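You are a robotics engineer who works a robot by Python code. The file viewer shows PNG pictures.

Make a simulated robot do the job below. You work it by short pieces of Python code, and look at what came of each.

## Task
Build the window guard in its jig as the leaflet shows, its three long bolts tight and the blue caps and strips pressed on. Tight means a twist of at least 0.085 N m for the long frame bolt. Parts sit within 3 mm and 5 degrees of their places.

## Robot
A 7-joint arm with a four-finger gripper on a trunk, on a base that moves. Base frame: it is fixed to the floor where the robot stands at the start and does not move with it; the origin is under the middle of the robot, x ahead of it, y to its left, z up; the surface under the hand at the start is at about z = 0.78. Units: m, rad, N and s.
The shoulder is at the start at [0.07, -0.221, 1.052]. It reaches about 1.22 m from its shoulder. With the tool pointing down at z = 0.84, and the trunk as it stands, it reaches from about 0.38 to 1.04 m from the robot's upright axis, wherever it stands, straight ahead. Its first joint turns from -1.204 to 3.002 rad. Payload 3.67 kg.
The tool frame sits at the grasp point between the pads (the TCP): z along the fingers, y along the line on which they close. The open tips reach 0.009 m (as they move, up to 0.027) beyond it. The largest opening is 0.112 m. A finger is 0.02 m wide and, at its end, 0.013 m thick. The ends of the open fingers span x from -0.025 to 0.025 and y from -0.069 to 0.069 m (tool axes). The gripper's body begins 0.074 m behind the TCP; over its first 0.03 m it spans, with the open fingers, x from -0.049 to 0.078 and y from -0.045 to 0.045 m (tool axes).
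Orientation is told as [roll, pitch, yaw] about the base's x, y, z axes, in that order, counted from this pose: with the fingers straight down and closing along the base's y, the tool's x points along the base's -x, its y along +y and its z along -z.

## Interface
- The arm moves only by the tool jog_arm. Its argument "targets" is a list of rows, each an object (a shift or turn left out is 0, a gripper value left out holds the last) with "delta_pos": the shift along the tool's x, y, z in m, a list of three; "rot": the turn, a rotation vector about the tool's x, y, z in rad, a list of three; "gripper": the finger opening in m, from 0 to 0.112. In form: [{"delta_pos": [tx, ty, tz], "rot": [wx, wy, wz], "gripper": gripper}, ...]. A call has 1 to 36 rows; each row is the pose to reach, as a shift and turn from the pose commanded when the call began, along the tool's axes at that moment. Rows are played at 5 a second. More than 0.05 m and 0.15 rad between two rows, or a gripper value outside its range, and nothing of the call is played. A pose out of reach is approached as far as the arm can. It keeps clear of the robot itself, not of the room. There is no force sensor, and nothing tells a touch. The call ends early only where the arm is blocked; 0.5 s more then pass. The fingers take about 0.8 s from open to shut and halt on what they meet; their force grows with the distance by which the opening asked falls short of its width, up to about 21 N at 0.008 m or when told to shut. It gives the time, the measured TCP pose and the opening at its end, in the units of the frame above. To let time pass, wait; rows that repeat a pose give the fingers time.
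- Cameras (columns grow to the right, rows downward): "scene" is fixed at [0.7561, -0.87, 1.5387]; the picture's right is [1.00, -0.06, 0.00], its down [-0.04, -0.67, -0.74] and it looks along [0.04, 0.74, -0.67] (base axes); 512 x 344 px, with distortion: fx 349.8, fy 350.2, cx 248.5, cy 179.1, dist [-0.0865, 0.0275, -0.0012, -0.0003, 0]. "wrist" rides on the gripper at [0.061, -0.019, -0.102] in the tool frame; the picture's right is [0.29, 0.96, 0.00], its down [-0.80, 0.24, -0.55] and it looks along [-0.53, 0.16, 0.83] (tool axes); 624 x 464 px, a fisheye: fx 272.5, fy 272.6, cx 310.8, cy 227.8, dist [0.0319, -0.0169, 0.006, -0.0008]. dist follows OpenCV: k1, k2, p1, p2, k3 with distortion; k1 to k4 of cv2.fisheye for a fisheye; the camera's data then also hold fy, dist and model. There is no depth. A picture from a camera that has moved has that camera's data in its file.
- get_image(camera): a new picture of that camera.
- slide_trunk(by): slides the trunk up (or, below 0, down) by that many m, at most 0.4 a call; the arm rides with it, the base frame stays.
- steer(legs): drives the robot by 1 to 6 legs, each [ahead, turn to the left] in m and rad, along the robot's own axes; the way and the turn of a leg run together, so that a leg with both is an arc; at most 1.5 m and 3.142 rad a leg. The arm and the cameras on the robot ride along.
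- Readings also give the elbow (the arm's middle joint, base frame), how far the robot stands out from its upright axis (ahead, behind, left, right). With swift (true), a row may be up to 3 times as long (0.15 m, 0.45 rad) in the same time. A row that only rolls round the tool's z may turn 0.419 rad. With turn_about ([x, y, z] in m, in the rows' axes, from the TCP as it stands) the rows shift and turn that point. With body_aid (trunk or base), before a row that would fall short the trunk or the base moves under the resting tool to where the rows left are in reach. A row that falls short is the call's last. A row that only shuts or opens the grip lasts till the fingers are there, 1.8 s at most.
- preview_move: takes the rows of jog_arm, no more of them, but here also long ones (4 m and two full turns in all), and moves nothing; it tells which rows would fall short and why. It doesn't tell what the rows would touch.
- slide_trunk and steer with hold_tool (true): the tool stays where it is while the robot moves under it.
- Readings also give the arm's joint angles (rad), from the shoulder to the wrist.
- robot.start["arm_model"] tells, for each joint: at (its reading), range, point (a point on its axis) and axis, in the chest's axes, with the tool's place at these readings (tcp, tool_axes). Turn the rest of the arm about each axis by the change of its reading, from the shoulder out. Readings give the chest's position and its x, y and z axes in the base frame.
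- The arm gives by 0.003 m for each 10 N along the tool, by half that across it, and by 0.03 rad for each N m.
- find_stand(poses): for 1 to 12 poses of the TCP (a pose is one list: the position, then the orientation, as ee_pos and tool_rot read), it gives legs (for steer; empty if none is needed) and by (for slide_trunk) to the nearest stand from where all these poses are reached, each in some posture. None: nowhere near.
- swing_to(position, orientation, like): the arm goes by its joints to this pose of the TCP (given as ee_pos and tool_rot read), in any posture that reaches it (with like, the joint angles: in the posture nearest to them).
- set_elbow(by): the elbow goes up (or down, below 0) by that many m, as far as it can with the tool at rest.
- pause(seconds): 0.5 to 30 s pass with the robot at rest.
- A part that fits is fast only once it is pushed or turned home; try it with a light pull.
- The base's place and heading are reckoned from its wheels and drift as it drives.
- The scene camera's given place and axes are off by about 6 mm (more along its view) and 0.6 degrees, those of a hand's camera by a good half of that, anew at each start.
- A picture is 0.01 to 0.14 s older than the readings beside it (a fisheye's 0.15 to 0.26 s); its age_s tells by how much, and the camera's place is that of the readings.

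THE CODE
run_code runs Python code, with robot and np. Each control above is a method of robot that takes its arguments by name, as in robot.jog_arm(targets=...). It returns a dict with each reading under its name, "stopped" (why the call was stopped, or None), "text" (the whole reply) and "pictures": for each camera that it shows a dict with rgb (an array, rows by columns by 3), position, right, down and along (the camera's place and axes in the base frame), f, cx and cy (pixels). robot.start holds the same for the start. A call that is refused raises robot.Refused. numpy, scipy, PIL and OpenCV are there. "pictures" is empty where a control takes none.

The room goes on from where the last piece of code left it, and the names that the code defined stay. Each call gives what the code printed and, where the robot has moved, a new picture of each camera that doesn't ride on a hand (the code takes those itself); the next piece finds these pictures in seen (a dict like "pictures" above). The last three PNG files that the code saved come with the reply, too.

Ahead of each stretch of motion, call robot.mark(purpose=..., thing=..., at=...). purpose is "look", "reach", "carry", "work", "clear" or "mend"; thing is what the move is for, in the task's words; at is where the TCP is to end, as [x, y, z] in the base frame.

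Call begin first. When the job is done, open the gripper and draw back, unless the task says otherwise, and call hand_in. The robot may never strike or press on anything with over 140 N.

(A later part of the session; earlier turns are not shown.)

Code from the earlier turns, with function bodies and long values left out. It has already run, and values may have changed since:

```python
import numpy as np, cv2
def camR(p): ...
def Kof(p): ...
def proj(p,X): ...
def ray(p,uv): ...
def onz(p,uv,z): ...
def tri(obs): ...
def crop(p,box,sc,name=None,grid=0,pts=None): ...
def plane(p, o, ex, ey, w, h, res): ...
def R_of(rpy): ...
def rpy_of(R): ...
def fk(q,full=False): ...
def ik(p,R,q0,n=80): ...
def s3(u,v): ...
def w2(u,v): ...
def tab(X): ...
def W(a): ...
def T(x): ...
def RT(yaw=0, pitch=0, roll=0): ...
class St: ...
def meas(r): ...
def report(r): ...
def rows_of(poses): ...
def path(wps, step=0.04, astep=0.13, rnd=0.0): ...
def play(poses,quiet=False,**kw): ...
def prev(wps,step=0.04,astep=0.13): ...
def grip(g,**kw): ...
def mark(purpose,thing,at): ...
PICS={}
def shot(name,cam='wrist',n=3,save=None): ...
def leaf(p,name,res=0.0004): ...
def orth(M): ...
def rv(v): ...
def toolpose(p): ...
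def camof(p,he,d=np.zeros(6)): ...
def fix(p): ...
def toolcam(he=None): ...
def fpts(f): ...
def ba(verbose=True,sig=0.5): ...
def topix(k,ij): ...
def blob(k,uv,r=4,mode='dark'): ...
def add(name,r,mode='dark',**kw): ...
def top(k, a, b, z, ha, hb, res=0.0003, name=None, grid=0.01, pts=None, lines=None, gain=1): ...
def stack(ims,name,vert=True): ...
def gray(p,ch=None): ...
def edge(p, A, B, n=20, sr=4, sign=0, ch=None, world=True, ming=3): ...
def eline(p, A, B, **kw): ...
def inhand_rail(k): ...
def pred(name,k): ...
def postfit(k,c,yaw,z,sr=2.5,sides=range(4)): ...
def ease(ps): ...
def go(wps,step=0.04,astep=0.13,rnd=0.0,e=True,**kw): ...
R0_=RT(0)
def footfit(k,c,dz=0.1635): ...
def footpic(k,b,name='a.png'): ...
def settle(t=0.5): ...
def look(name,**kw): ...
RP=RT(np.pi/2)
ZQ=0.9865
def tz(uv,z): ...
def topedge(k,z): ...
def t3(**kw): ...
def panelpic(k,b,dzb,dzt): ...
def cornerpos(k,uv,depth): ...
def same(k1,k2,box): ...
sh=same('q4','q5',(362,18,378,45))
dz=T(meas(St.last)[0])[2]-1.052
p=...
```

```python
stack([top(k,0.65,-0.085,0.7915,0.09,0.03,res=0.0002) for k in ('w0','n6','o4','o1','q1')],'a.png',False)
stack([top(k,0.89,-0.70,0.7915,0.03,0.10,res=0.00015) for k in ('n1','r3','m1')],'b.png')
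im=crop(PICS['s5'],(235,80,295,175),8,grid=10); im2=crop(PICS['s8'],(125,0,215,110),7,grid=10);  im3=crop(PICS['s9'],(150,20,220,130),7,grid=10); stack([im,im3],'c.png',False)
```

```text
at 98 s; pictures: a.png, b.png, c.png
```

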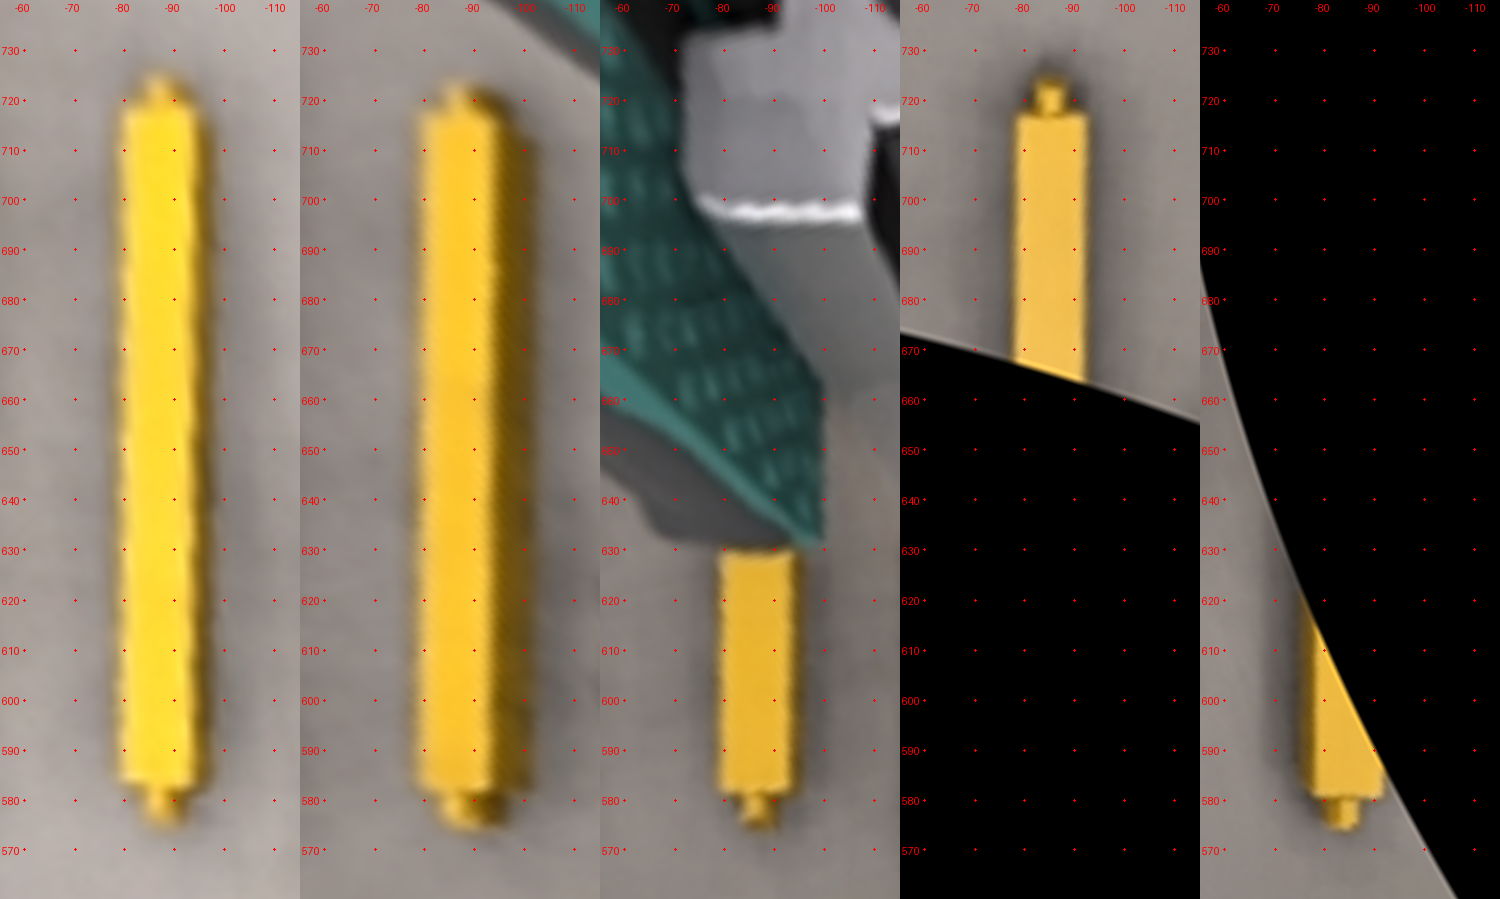

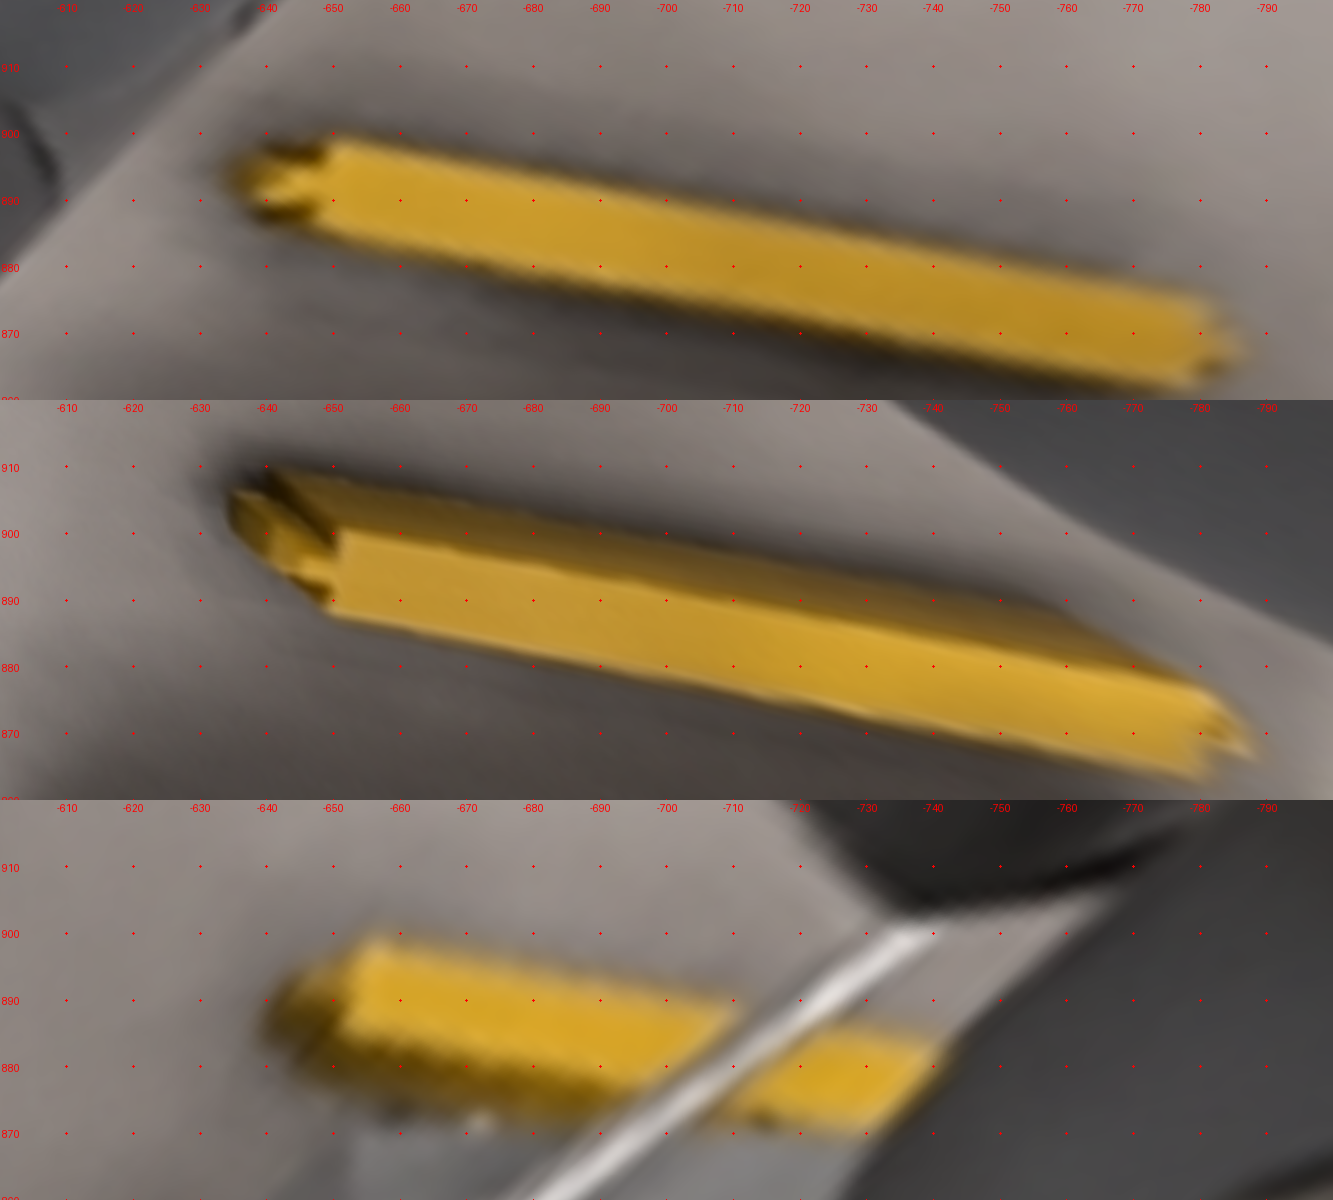

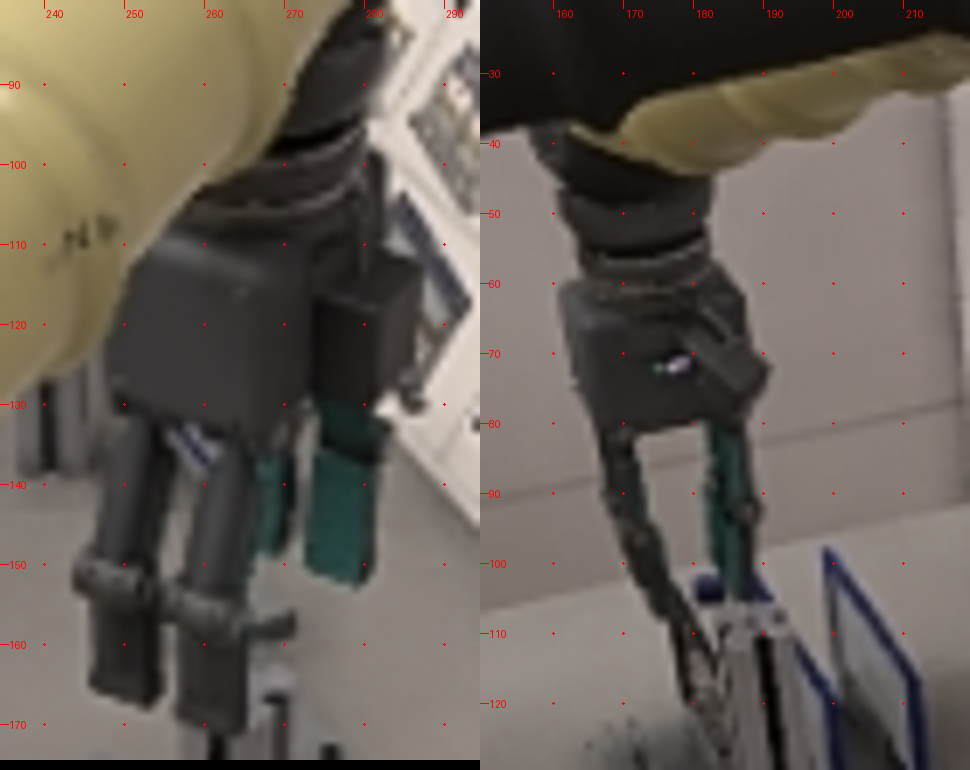

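```python
lib7=r'''
def chest():
    rs=[e[3] for e in St.log if abs(e[3]['chest position'][2]-St.last['chest position'][2])<0.004][-12:]+[St.last]
    return np.mean([r['chest position'] for r in rs],0),orth(np.mean([np.array(r['chest axes']).T for r in rs],0))
OBST={'postL':(0.607,-0.1635,0.9865,0.02),'postM':(0.607,-0.3335,0.9865,0.02),'postR':(0.607,-0.5035,0.9865,0.02),'bolt1':(0.82,-0.63,1.01,0.006),'bolt2':(0.82,-0.68,1.01,0.006),'bolt3':(0.82,-0.73,1.01,0.006)}
def sim(wps,**kw):
    c,C=chest(); q=np.array(St.last['joint angles']); worst={}
    for p,R,g in path(wps,**kw):
        q,e=ik(C.T@(p-c),C.T@R,q); _,_,ax,pts=fk(q,True); el=T(C@pts[3]+c); wr=T(C@pts[5]+c)
        S=el+(wr-el)*np.linspace(0,1,30)[:,None]
        for k,(a,b,z,r) in OBST.items():
            d=np.hypot(np.maximum(np.hypot(S[:,0]-a,S[:,1]-b)-r,0),np.maximum(S[:,2]-z,0)).min()-0.055
            worst[k]=min(worst.get(k,9),round(d,3))
        if e>1e-3: print('short',T(p),e)
    print('q',q,'elbow',el,'forearm clearance',worst)
'''
open('lib7.py','w').write(lib7); exec(lib7)
wp=[([0.6083,-0.2333,1.0],RP,0.030,0.03),([0.612,-0.22,1.045],RP,0.036,0.03),([0.665,-0.0848,1.03],RT(0.3),0.036),([0.665,-0.0848,0.97],R0_,0.036),([0.665,-0.0848,0.85],R0_,0.036,0.03)]
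sim(wp+[([0.665,-0.0848,0.8075],R0_)]); prev(wp+[([0.665,-0.0848,0.8075],R0_)])
```

```text
q [ 1.6192  0.5636  0.9554  2.1592 -1.8899 -1.0649  1.6661] elbow [ 0.6699 -0.5006  1.2717] forearm clearance {'postL': np.float64(0.027), 'postM': np.float64(0.106), 'postR': np.float64(0.185), 'bolt1': np.float64(0.269), 'bolt2': np.float64(0.292), 'bolt3': np.float64(0.32)}
every row is in reach
at 98 s; pictures: scene
```

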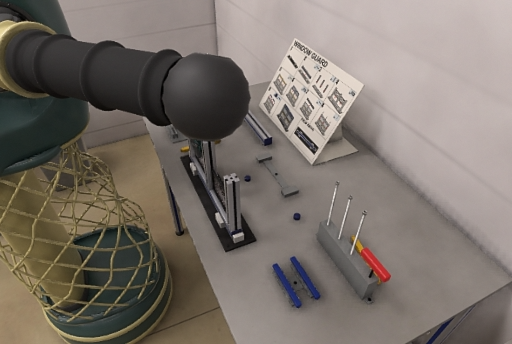

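```python
mark('clear','mesh panel',[0.607,-0.2335,1.03])
play([[W([0.6083,-0.2333,0.897]),RP,0.030]],quiet=True)
mark('reach','yellow bar',[0.6635,-0.0858,0.8075])
go(wp,rnd=0.006,astep=0.14)
p=look('y1',save='w.png'); shot('s10','scene',8)
top('y1',0.65,-0.085,0.7925,0.09,0.03,res=0.0002,name='a.png')
print([eline('y1',[0.585,b,0.7925],[0.68,b,0.7925],sr=4,ch=[1,0,-1]) for b in (-0.079,-0.093)])
```

```text
t 104.5 stop None pos(T) [ 0.6624 -0.0864  0.8507] err mm [-2.6 -1.6  0.7] rot err mrad [-0.  3.  3.] gap 0.0359 q [1.691, 0.588, 0.983, 2.21, -1.813, -1.096, 1.648] trunk [-0.716, 0.124]
[array([632.5 , -78.31,  -6.83,   0.03,  20.  ]), array([632.5 , -92.21,  -5.51,   0.07,  20.  ])]
at 105 s; pictures: scene, w.png, a.png
```

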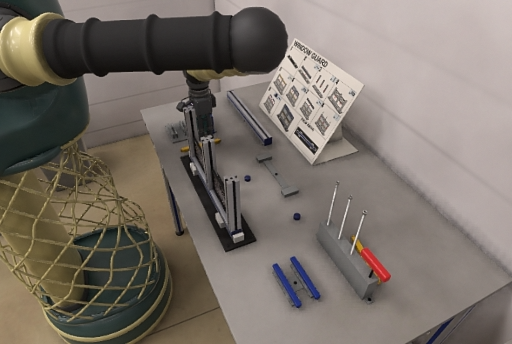

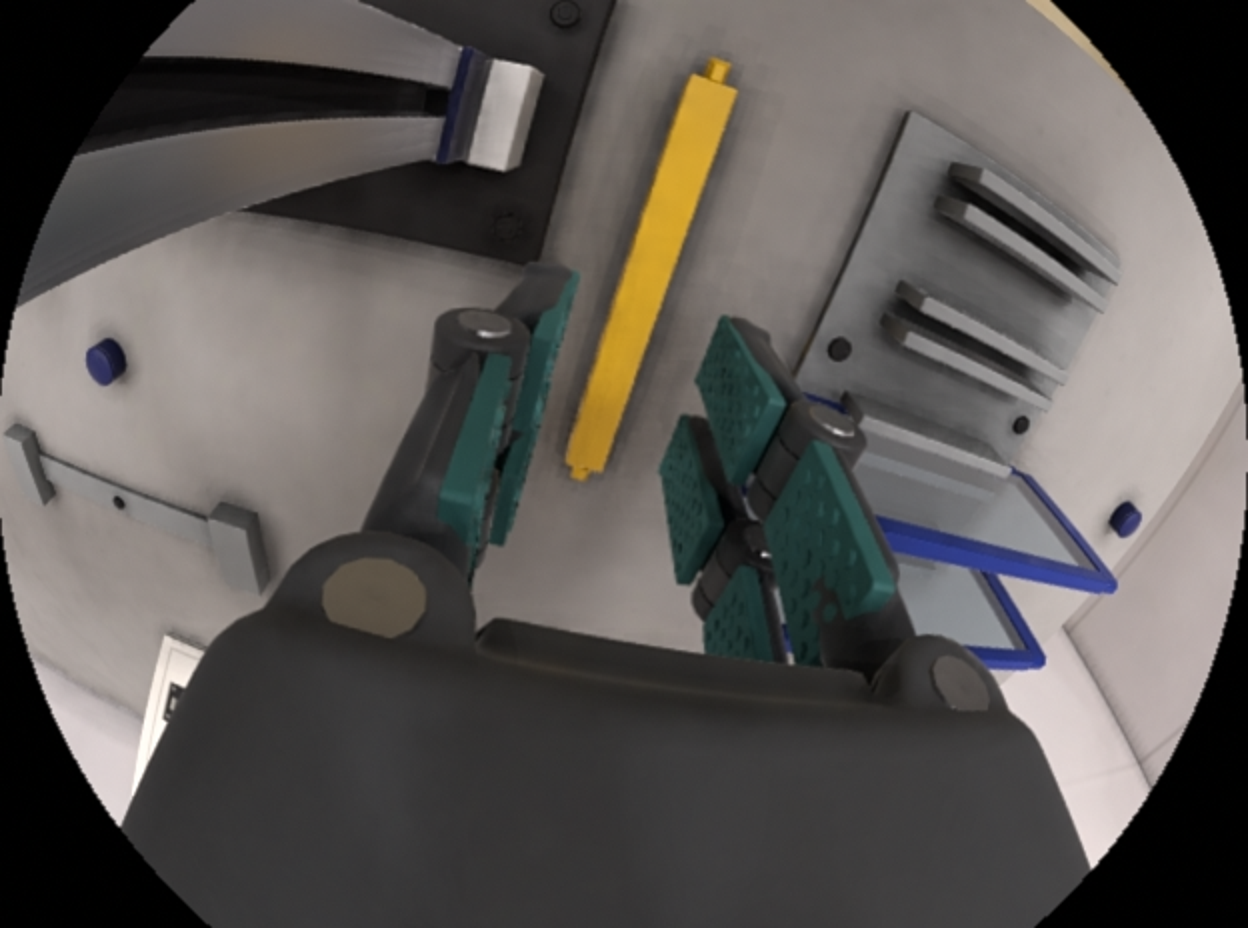

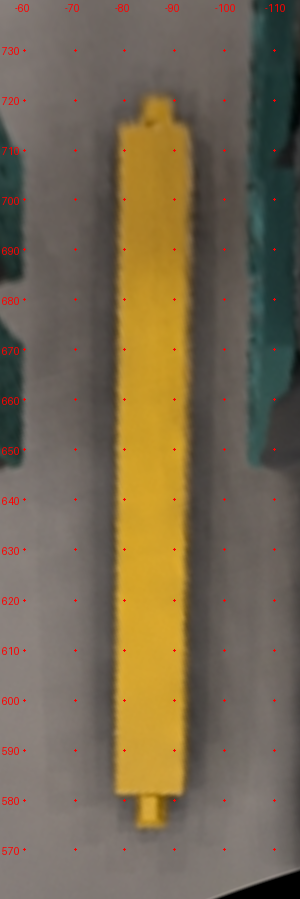

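```python
RY=RT(-0.007)
go([([0.665,-0.0845,0.8075],RY,0.032,0.02)])
grip(0.0)
p=look('y2',save='a.png')
mark('carry','yellow bar',[0.607,-0.234,0.926])
go([([0.665,-0.0845,0.85],RY,None,0.02),([0.667,-0.082,1.01],RY),([0.66,-0.10,1.06],RT(0.3)),([0.6083,-0.2335,1.055],RP),([0.6083,-0.2335,1.022],RP,None,0.02)],rnd=0.006,astep=0.14)
p=look('y3',save='w.png')
panelpic('y3',-0.25,0.029,0.018)
```

```text
t 106.4 stop None pos(T) [ 0.6618 -0.0861  0.8076] err mm [-3.2 -1.6  0.1] rot err mrad [-1.  2.  0.] gap 0.0319 q [1.62, 0.565, 0.955, 2.164, -1.89, -1.066, 1.674] trunk [-0.716, 0.124]
t 107.2 stop None pos(T) [ 0.6611 -0.0862  0.8076] err mm [-3.9 -1.7  0.1] rot err mrad [-1.  2.  0.] gap 0.014 q [1.62, 0.565, 0.955, 2.166, -1.892, -1.066, 1.676] trunk [-0.716, 0.124]
t 113.2 stop None pos(T) [ 0.6076 -0.2346  1.0203] err mm [-0.7 -1.1 -1.7] rot err mrad [ 1.   1.  -0.8] gap 0.014 q [1.927, 1.059, 1.101, 2.478, -1.585, -1.339, -0.188] trunk [-0.716, 0.124]
at 114 s; pictures: scene, a.png, w.png, c.png
```

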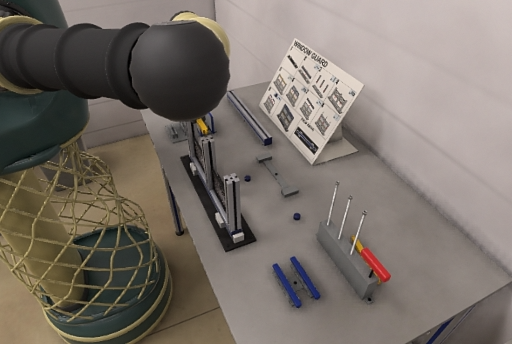

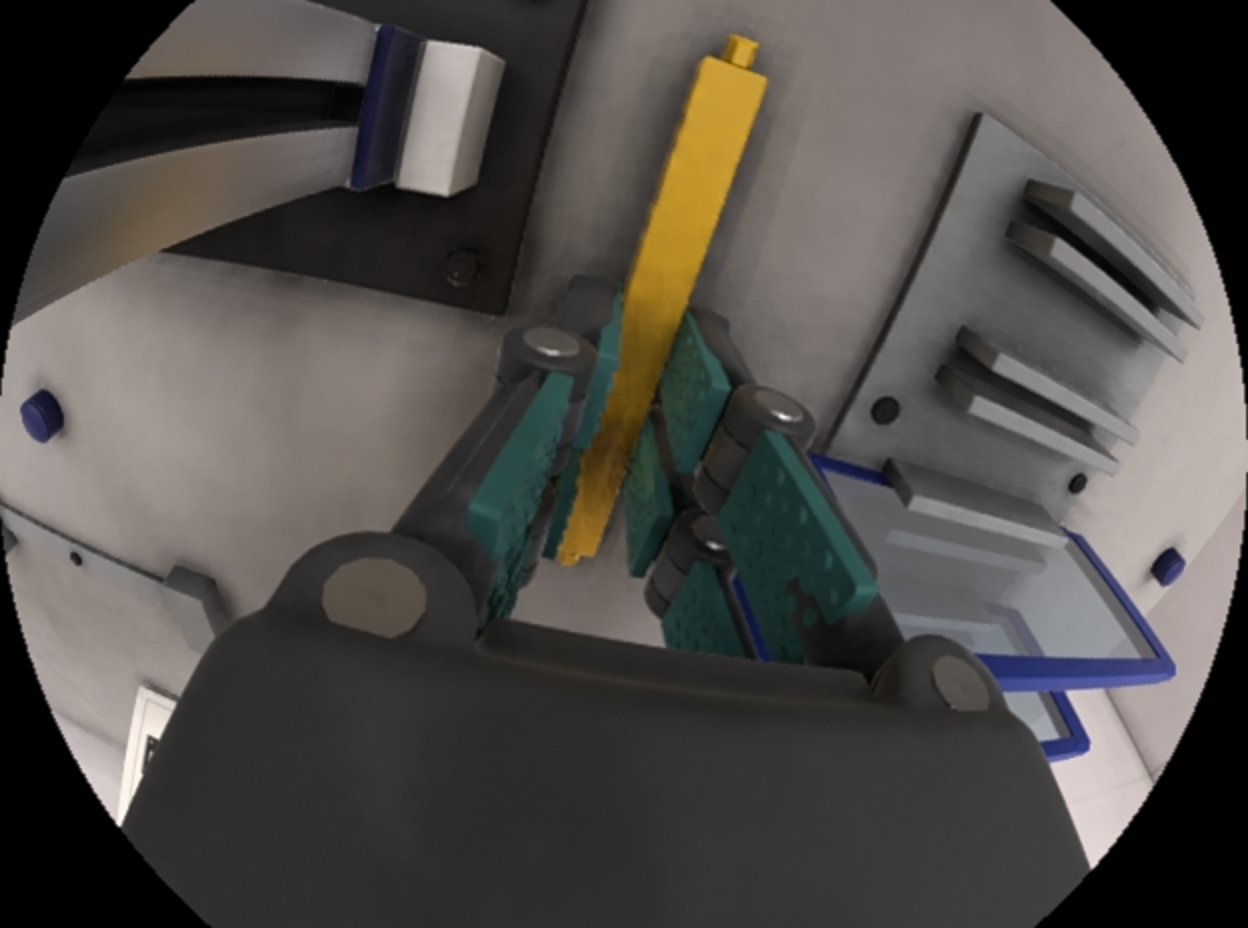

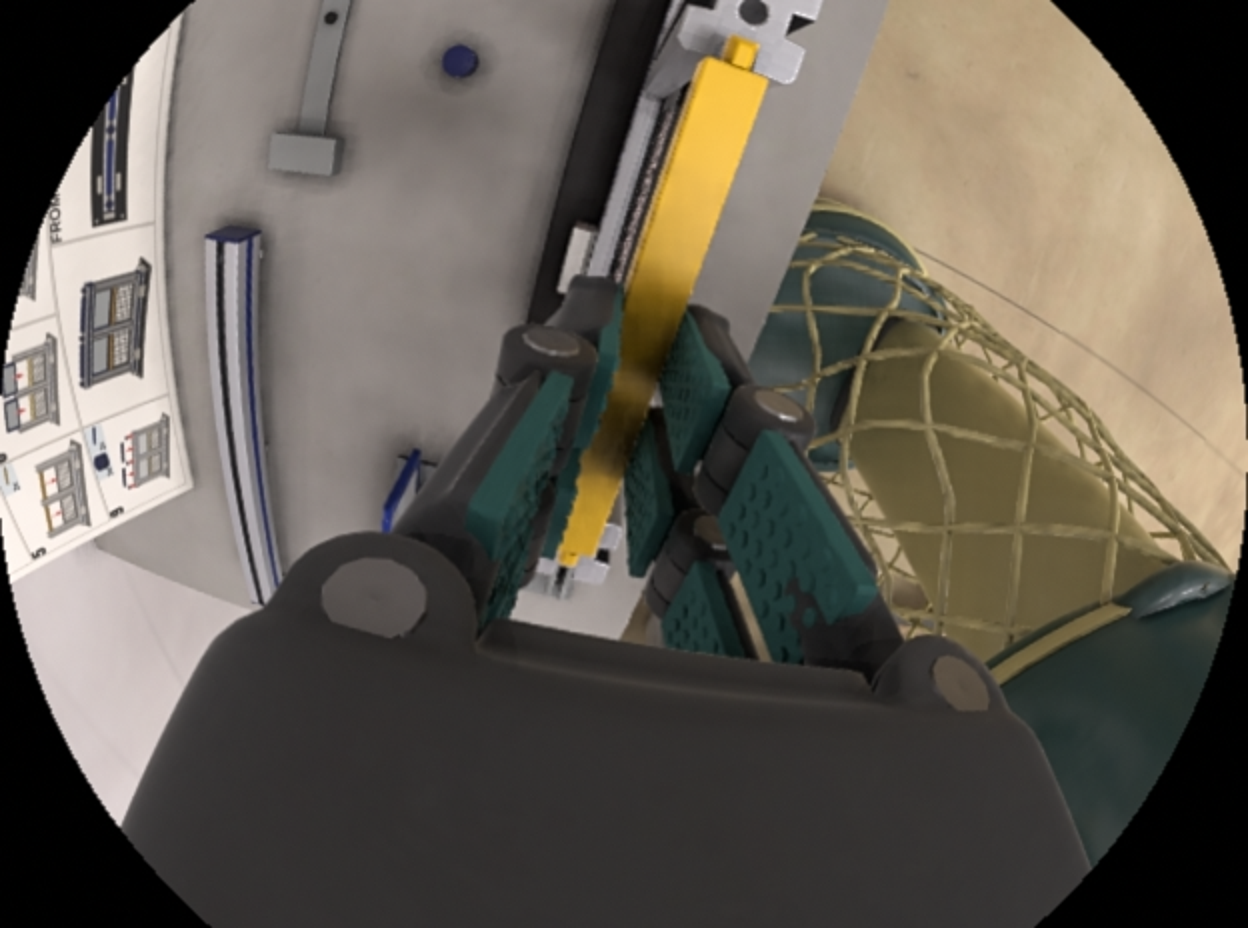

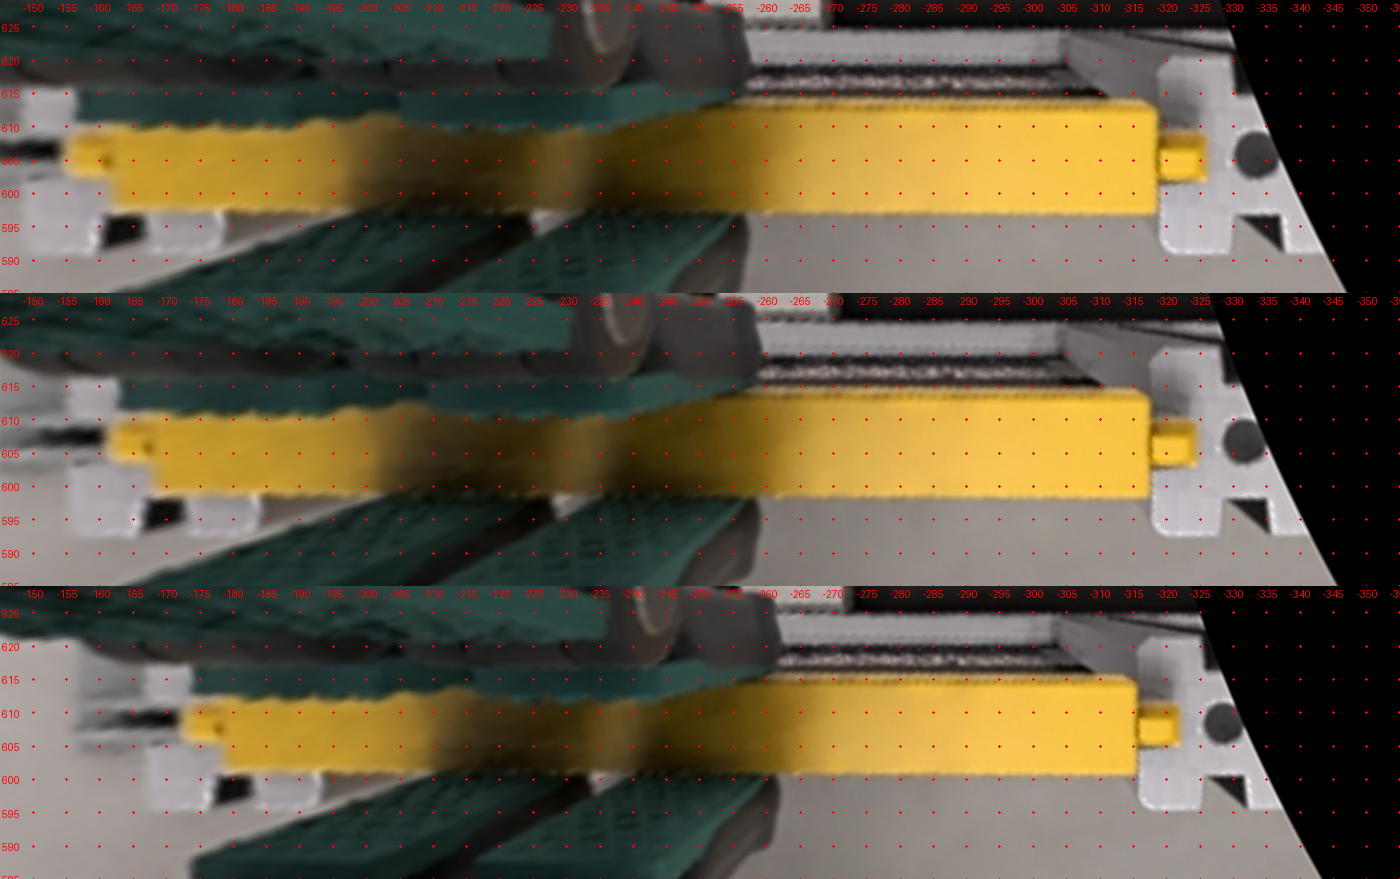

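```python
go([([0.6083-0.0017,-0.2335-0.0014,1.0175],RP,None,0.005)])
p=look('y4'); panelpic('y4',-0.25,0.029,0.018)
```

```text
t 114.6 stop None pos(T) [ 0.6051 -0.2352  1.0179] err mm [-1.5 -0.3  0.4] rot err mrad [ 1.  -1.  -0.8] gap 0.014 q [1.923, 1.065, 1.093, 2.487, -1.599, -1.333, -0.183] trunk [-0.716, 0.124]
at 115 s; pictures: scene, c.png
```

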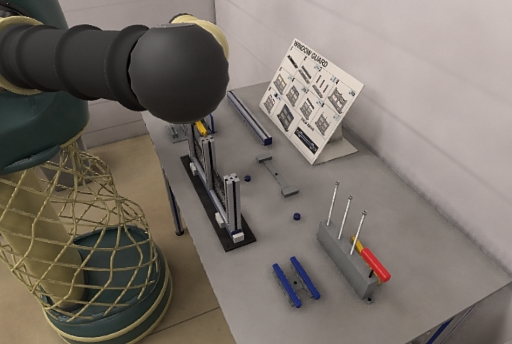

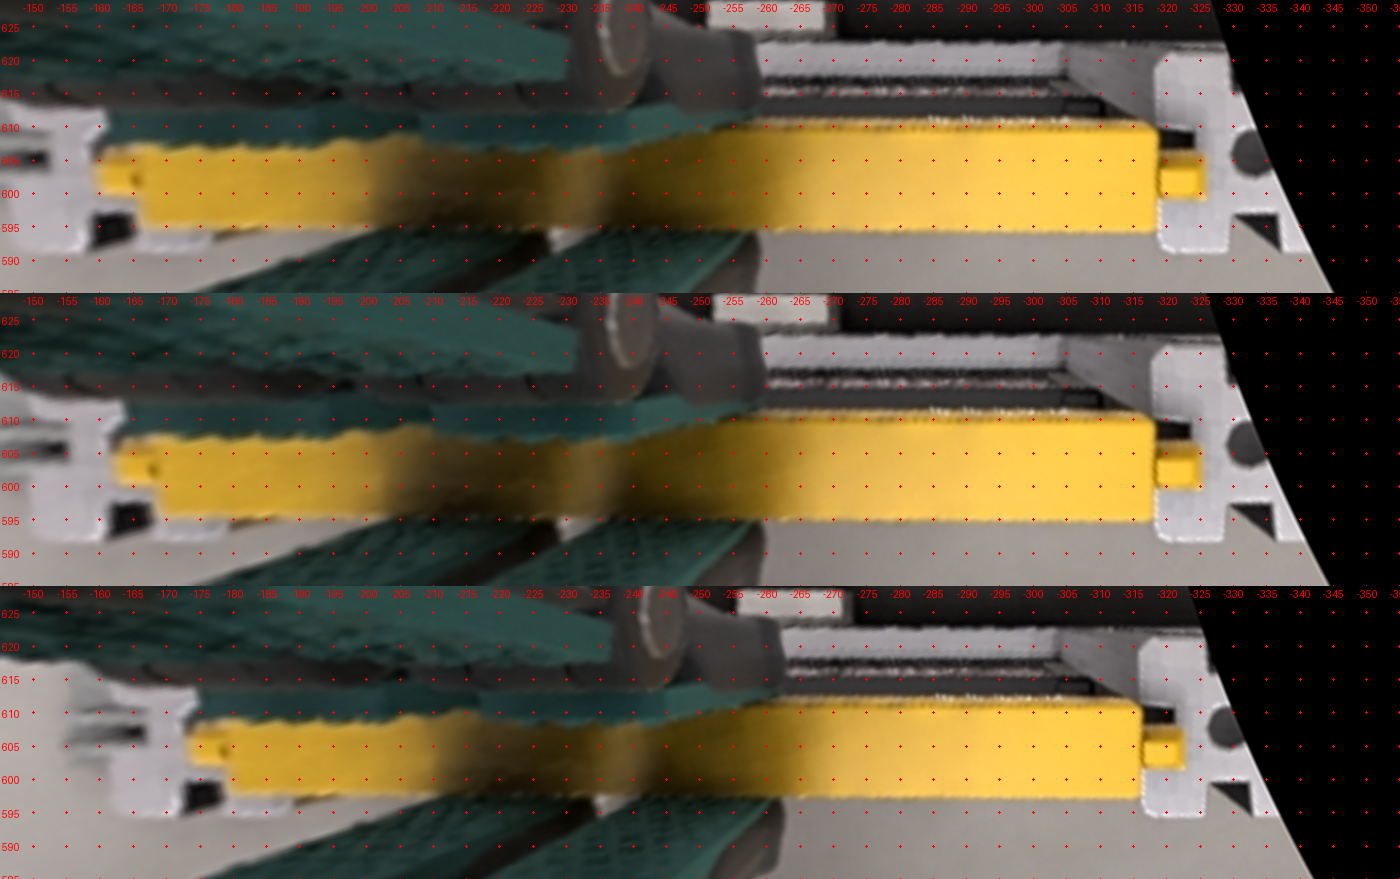

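```python
go([([0.6066+0.0014,-0.2349,1.017],RP,None,0.005),([0.608,-0.2349,1.003],RP,None,0.004)])
p=look('y5'); panelpic('y5',-0.25,0.029,0.018); print(same('y4','y5',(352,22,380,50)))
```

```text
t 116.5 stop None pos(T) [ 0.605  -0.2352  1.0043] err mm [-3.  -0.3  1.3] rot err mrad [ 3.  -1.  -0.8] gap 0.014 q [1.906, 1.058, 1.072, 2.48, -1.632, -1.316, -0.178] trunk [-0.716, 0.124]
(array([5, 2]), 0.57)
at 117 s; pictures: scene, c.png
```

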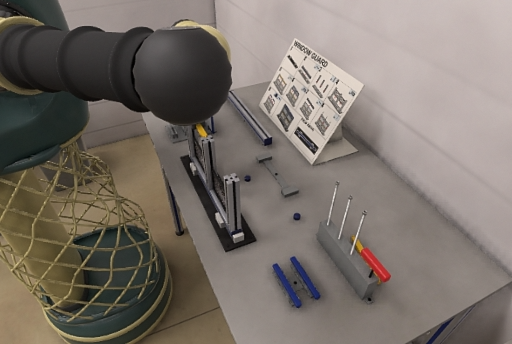

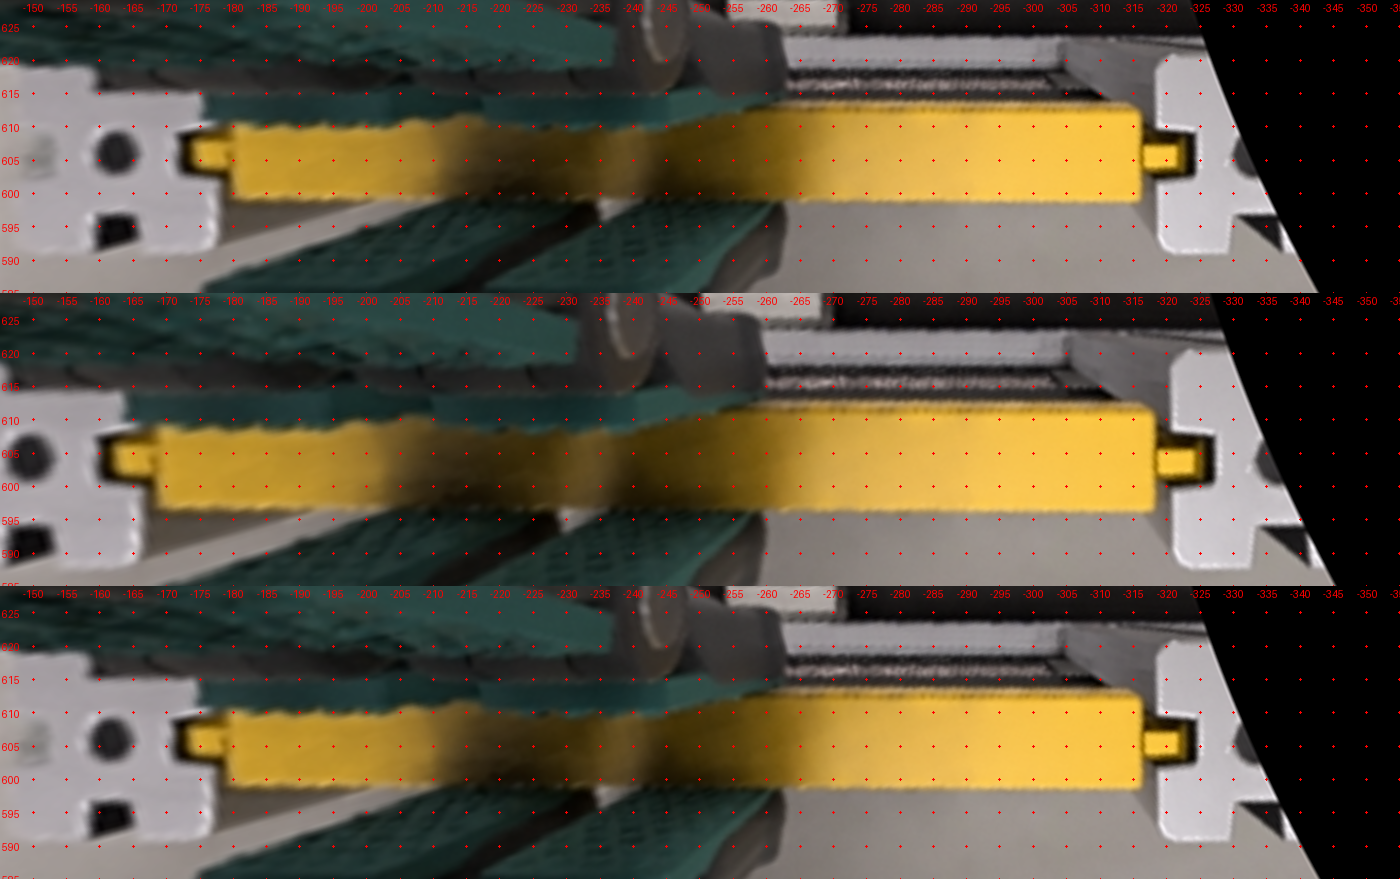

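```python
go([([0.6078,-0.2349,0.94],RP,None,0.016),([0.6078,-0.2349,0.921],RP,None,0.006)])
p=look('y6',save='w.png')
stack([crop(PICS['m4'],(40,180,200,330),5,grid=10),crop(PICS['n4'],(0,170,130,320),5,grid=10)],'a.png',False)
stack([crop(PICS['r1'],(0,70,150,300),4,grid=10),crop(PICS['m6'],(20,200,180,360),5,grid=10)],'b.png',False)
```

```text
t 118.9 stop None pos(T) [ 0.6053 -0.2358  0.9252] err mm [-2.5 -0.9  4.2] rot err mrad [ 1.  -3.   0.2] gap 0.014 q [1.792, 1.025, 0.984, 2.447, -1.808, -1.23, -0.141] trunk [-0.716, 0.124]
at 119 s; pictures: scene, w.png, a.png, b.png
```

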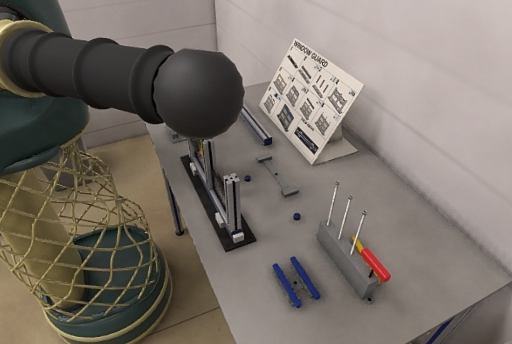

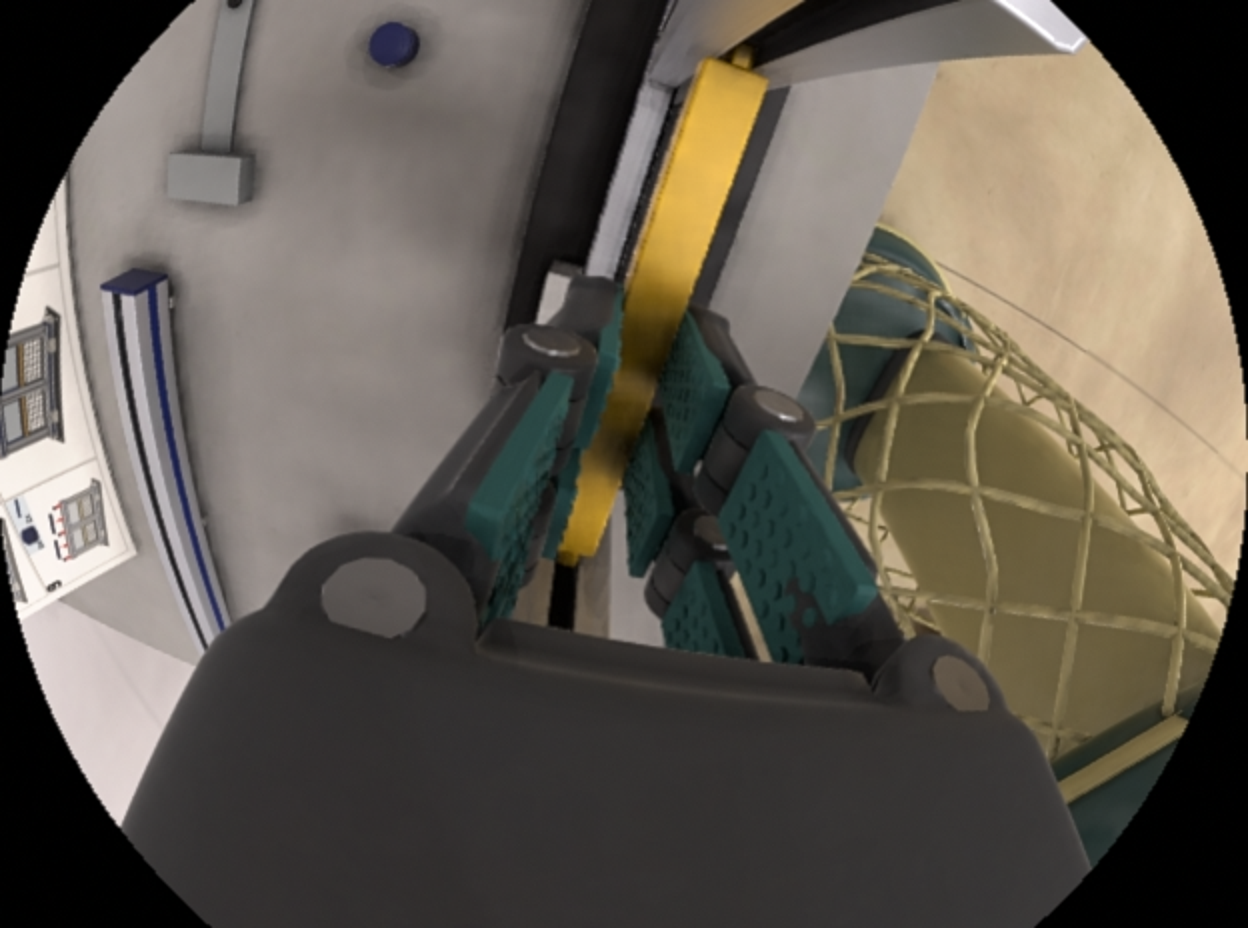

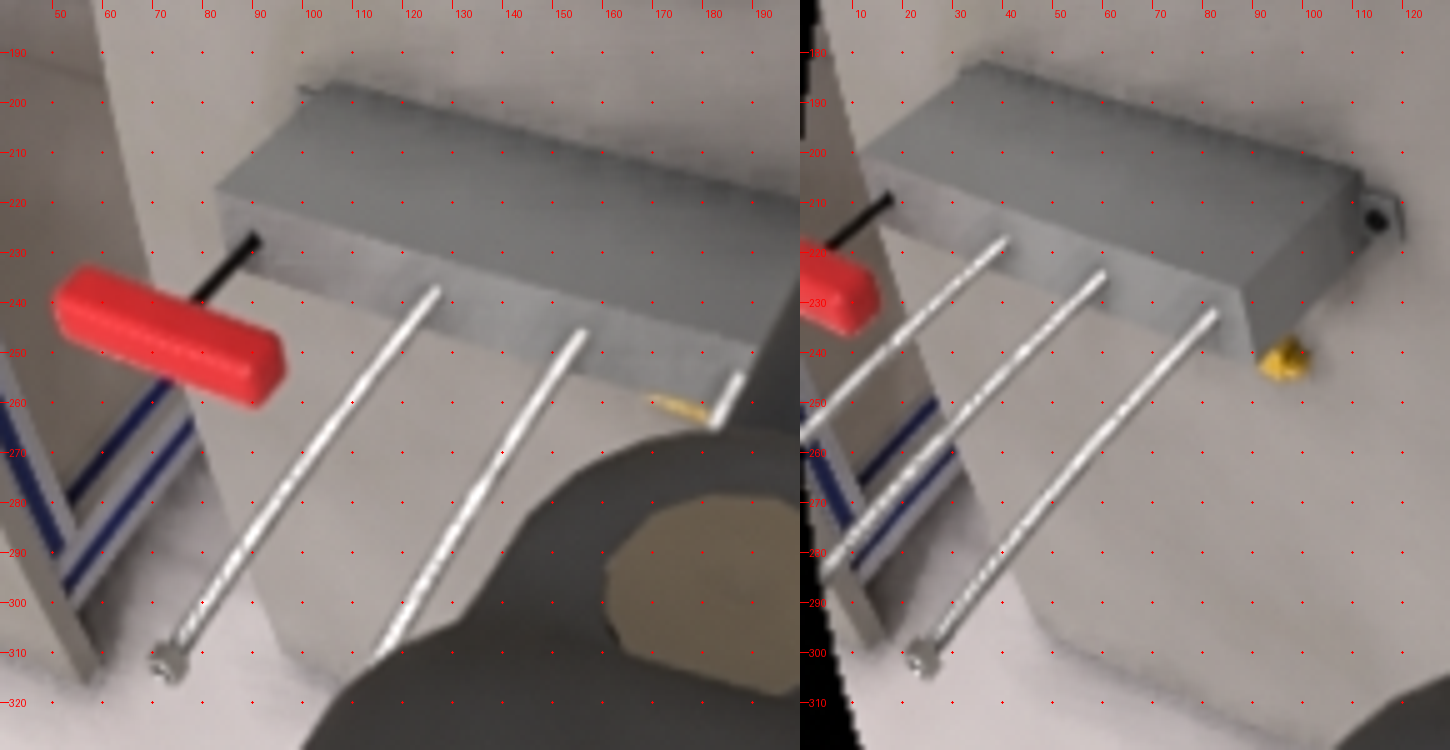

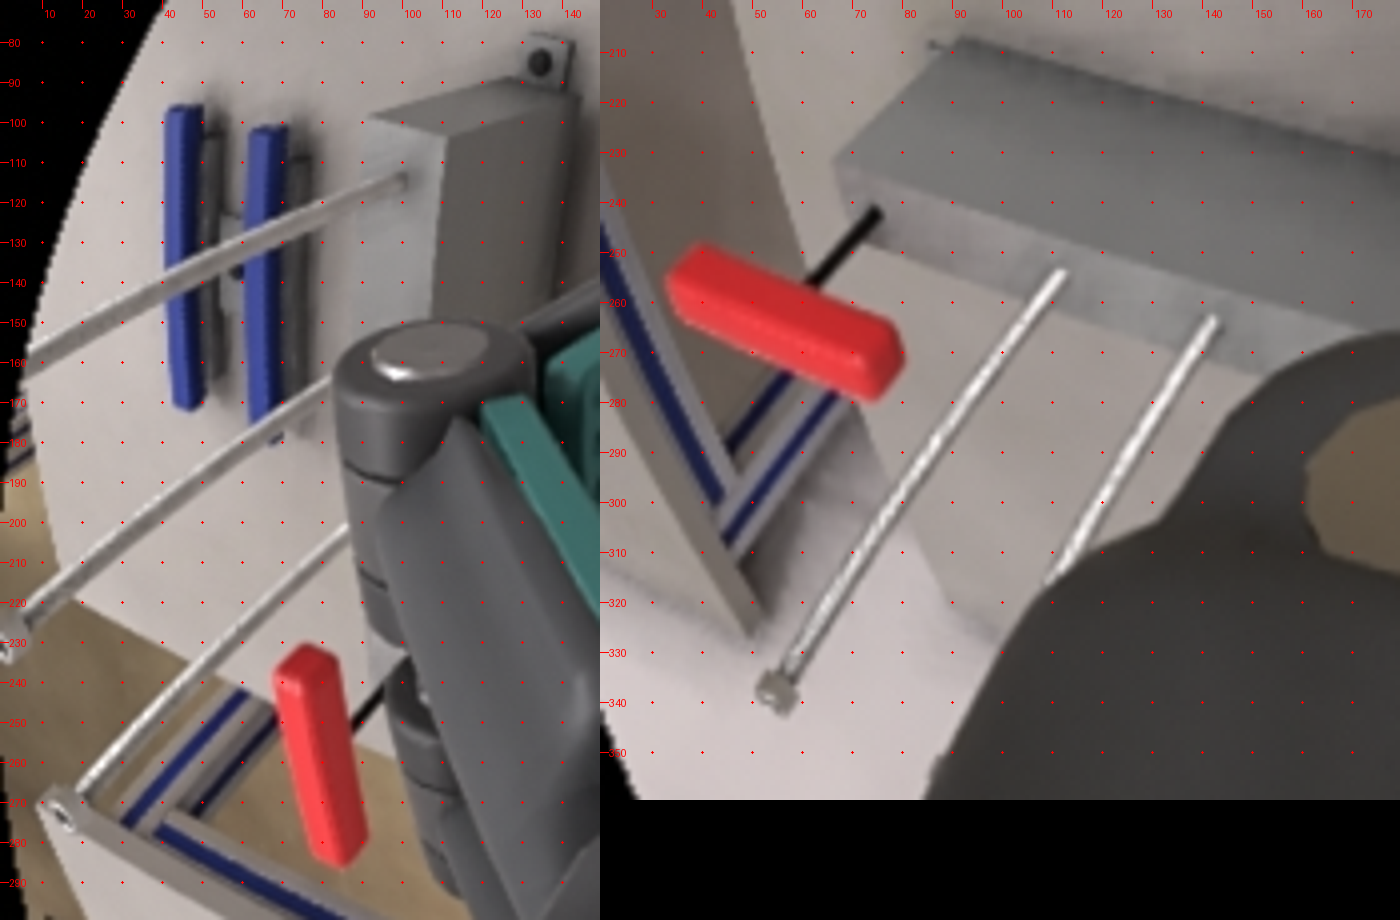

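```python
print('b3 head',t3(m4=(73.3,312),m6=(55,338),r1=(15,272),s1=(364.3,212.3)))
print('b1 head',t3(n4=(24.3,301),s1=(337,182.5)))
print('b2 head',t3(r1=(1.5,230),s1=(350,197)))
print('b1 foot',t3(m4=(187.5,254.5),n4=(82.5,232),r1=(100.5,113.5),s1=(327.3,224.7)))
print('b2 foot',t3(m4=(156,245.8),n4=(60.2,224.2),s1=(338.5,238.5)))
print('b3 foot',t3(m4=(127,237),n4=(41,217.3),s1=(350.5,254)))
print('key foot',t3(m4=(90.8,227),n4=(17.5,209),s1=(369.3,276.5)))
print('handle c',t3(m4=(73.5,247),m6=(56.5,264),r1=(79.5,258),s1=(375.5,264)))
RY2=RT(1.393)
wp=[([0.6078,-0.2349,1.0],RP,0.036,0.03),([0.615,-0.245,1.05],RP,0.036,0.03),([0.86,-0.55,1.075],RY2,0.036,0.045),([0.905,-0.685,1.05],RY2,0.036),([0.895,-0.688,0.85],RY2,0.036,0.03)]
sim(wp+[([0.8865,-0.688,0.8075],RY2)]); prev(wp+[([0.8865,-0.688,0.8075],RY2)])
```

```text
b3 head (array([ 0.8182, -0.7235,  0.9926]), [array([-1. ,  0.4]), array([-0.7,  0.7]), array([ 2.1, -0.9]), array([-0.8, -0.2])])
b1 head (array([ 0.8207, -0.6225,  0.9887]), [array([0. , 1.4]), array([-0.3,  0.6])])
b2 head (array([ 0.8181, -0.6756,  0.9935]), [array([0.1, 0.1]), array([-0., -0.])])
b1 foot (array([ 0.8186, -0.6233,  0.8447]), [array([-0.1, -0.6]), array([-1. ,  0.5]), array([ 1.5, -0. ]), array([-0.6, -0.3])])
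b2 foot (array([ 0.8201, -0.6739,  0.8433]), [array([ 0.3, -0.3]), array([-0.2,  0.8]), array([-0.2,  0.3])])
b3 foot (array([ 0.8203, -0.7246,  0.8427]), [array([ 0.4, -0.1]), array([-0.3,  0.4]), array([-0.1,  0.2])])
key foot (array([ 0.821 , -0.7951,  0.8444]), [array([ 0.5, -0.1]), array([-0.4,  0.6]), array([-0.2,  0.4])])
handle c (array([ 0.8196, -0.7937,  0.8965]), [array([-0.8, -0.3]), array([-0.1,  0.2]), array([1.9, 1.3]), array([-1.6, -0.5])])
q [ 1.6138  1.129   0.9896  1.3064 -1.3945 -1.055  -1.2673] elbow [ 0.4646 -0.7049  1.2602] forearm clearance {'postL': np.float64(0.134), 'postM': np.float64(0.143), 'postR': np.float64(0.186), 'bolt1': np.float64(0.017), 'bolt2': np.float64(-0.008), 'bolt3': np.float64(0.004)}
every row is in reach
at 119 s; pictures: scene
```

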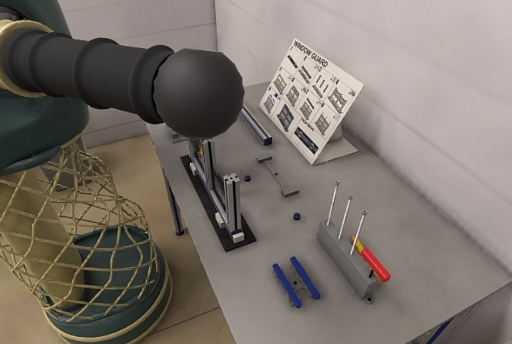

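```python
def armpts(t):
    e=[x for x in St.log if abs(x[3]['clock']-t)<0.06][0][3]; C=np.array(e['chest axes']).T; c=np.array(e['chest position']); p,R,ax,pts=fk(np.array(e['joint angles']),True)
    return pts@C.T+c,C@p+c,ax@C.T
ims=[]
for k,t,box in (('s6',36.9,(270,10,390,150)),('s5',25.6,(200,30,320,170))):
    pts,tcp,ax=armpts(t); d=(pts[3]-pts[5]); d/=np.linalg.norm(d)
    L=[pts[5]+d*s for s in (0,0.05,0.1,0.15)]+[tcp+np.array([0,0,s]) for s in (0,0.074,0.104,0.15)]
    print(k,'mm/px',np.linalg.norm(pts[5]-PICS[k]['position'])/350*1000*np.dot((pts[5]-PICS[k]['position'])/np.linalg.norm(pts[5]-PICS[k]['position']),PICS[k]['along']))
    ims.append(crop(PICS[k],box,6,grid=10,pts=L))
stack(ims,'a.png',False)
```

```text
s6 mm/px 2.3721964780944043
s5 mm/px 2.0698978670265173
at 119 s; pictures: a.png
```

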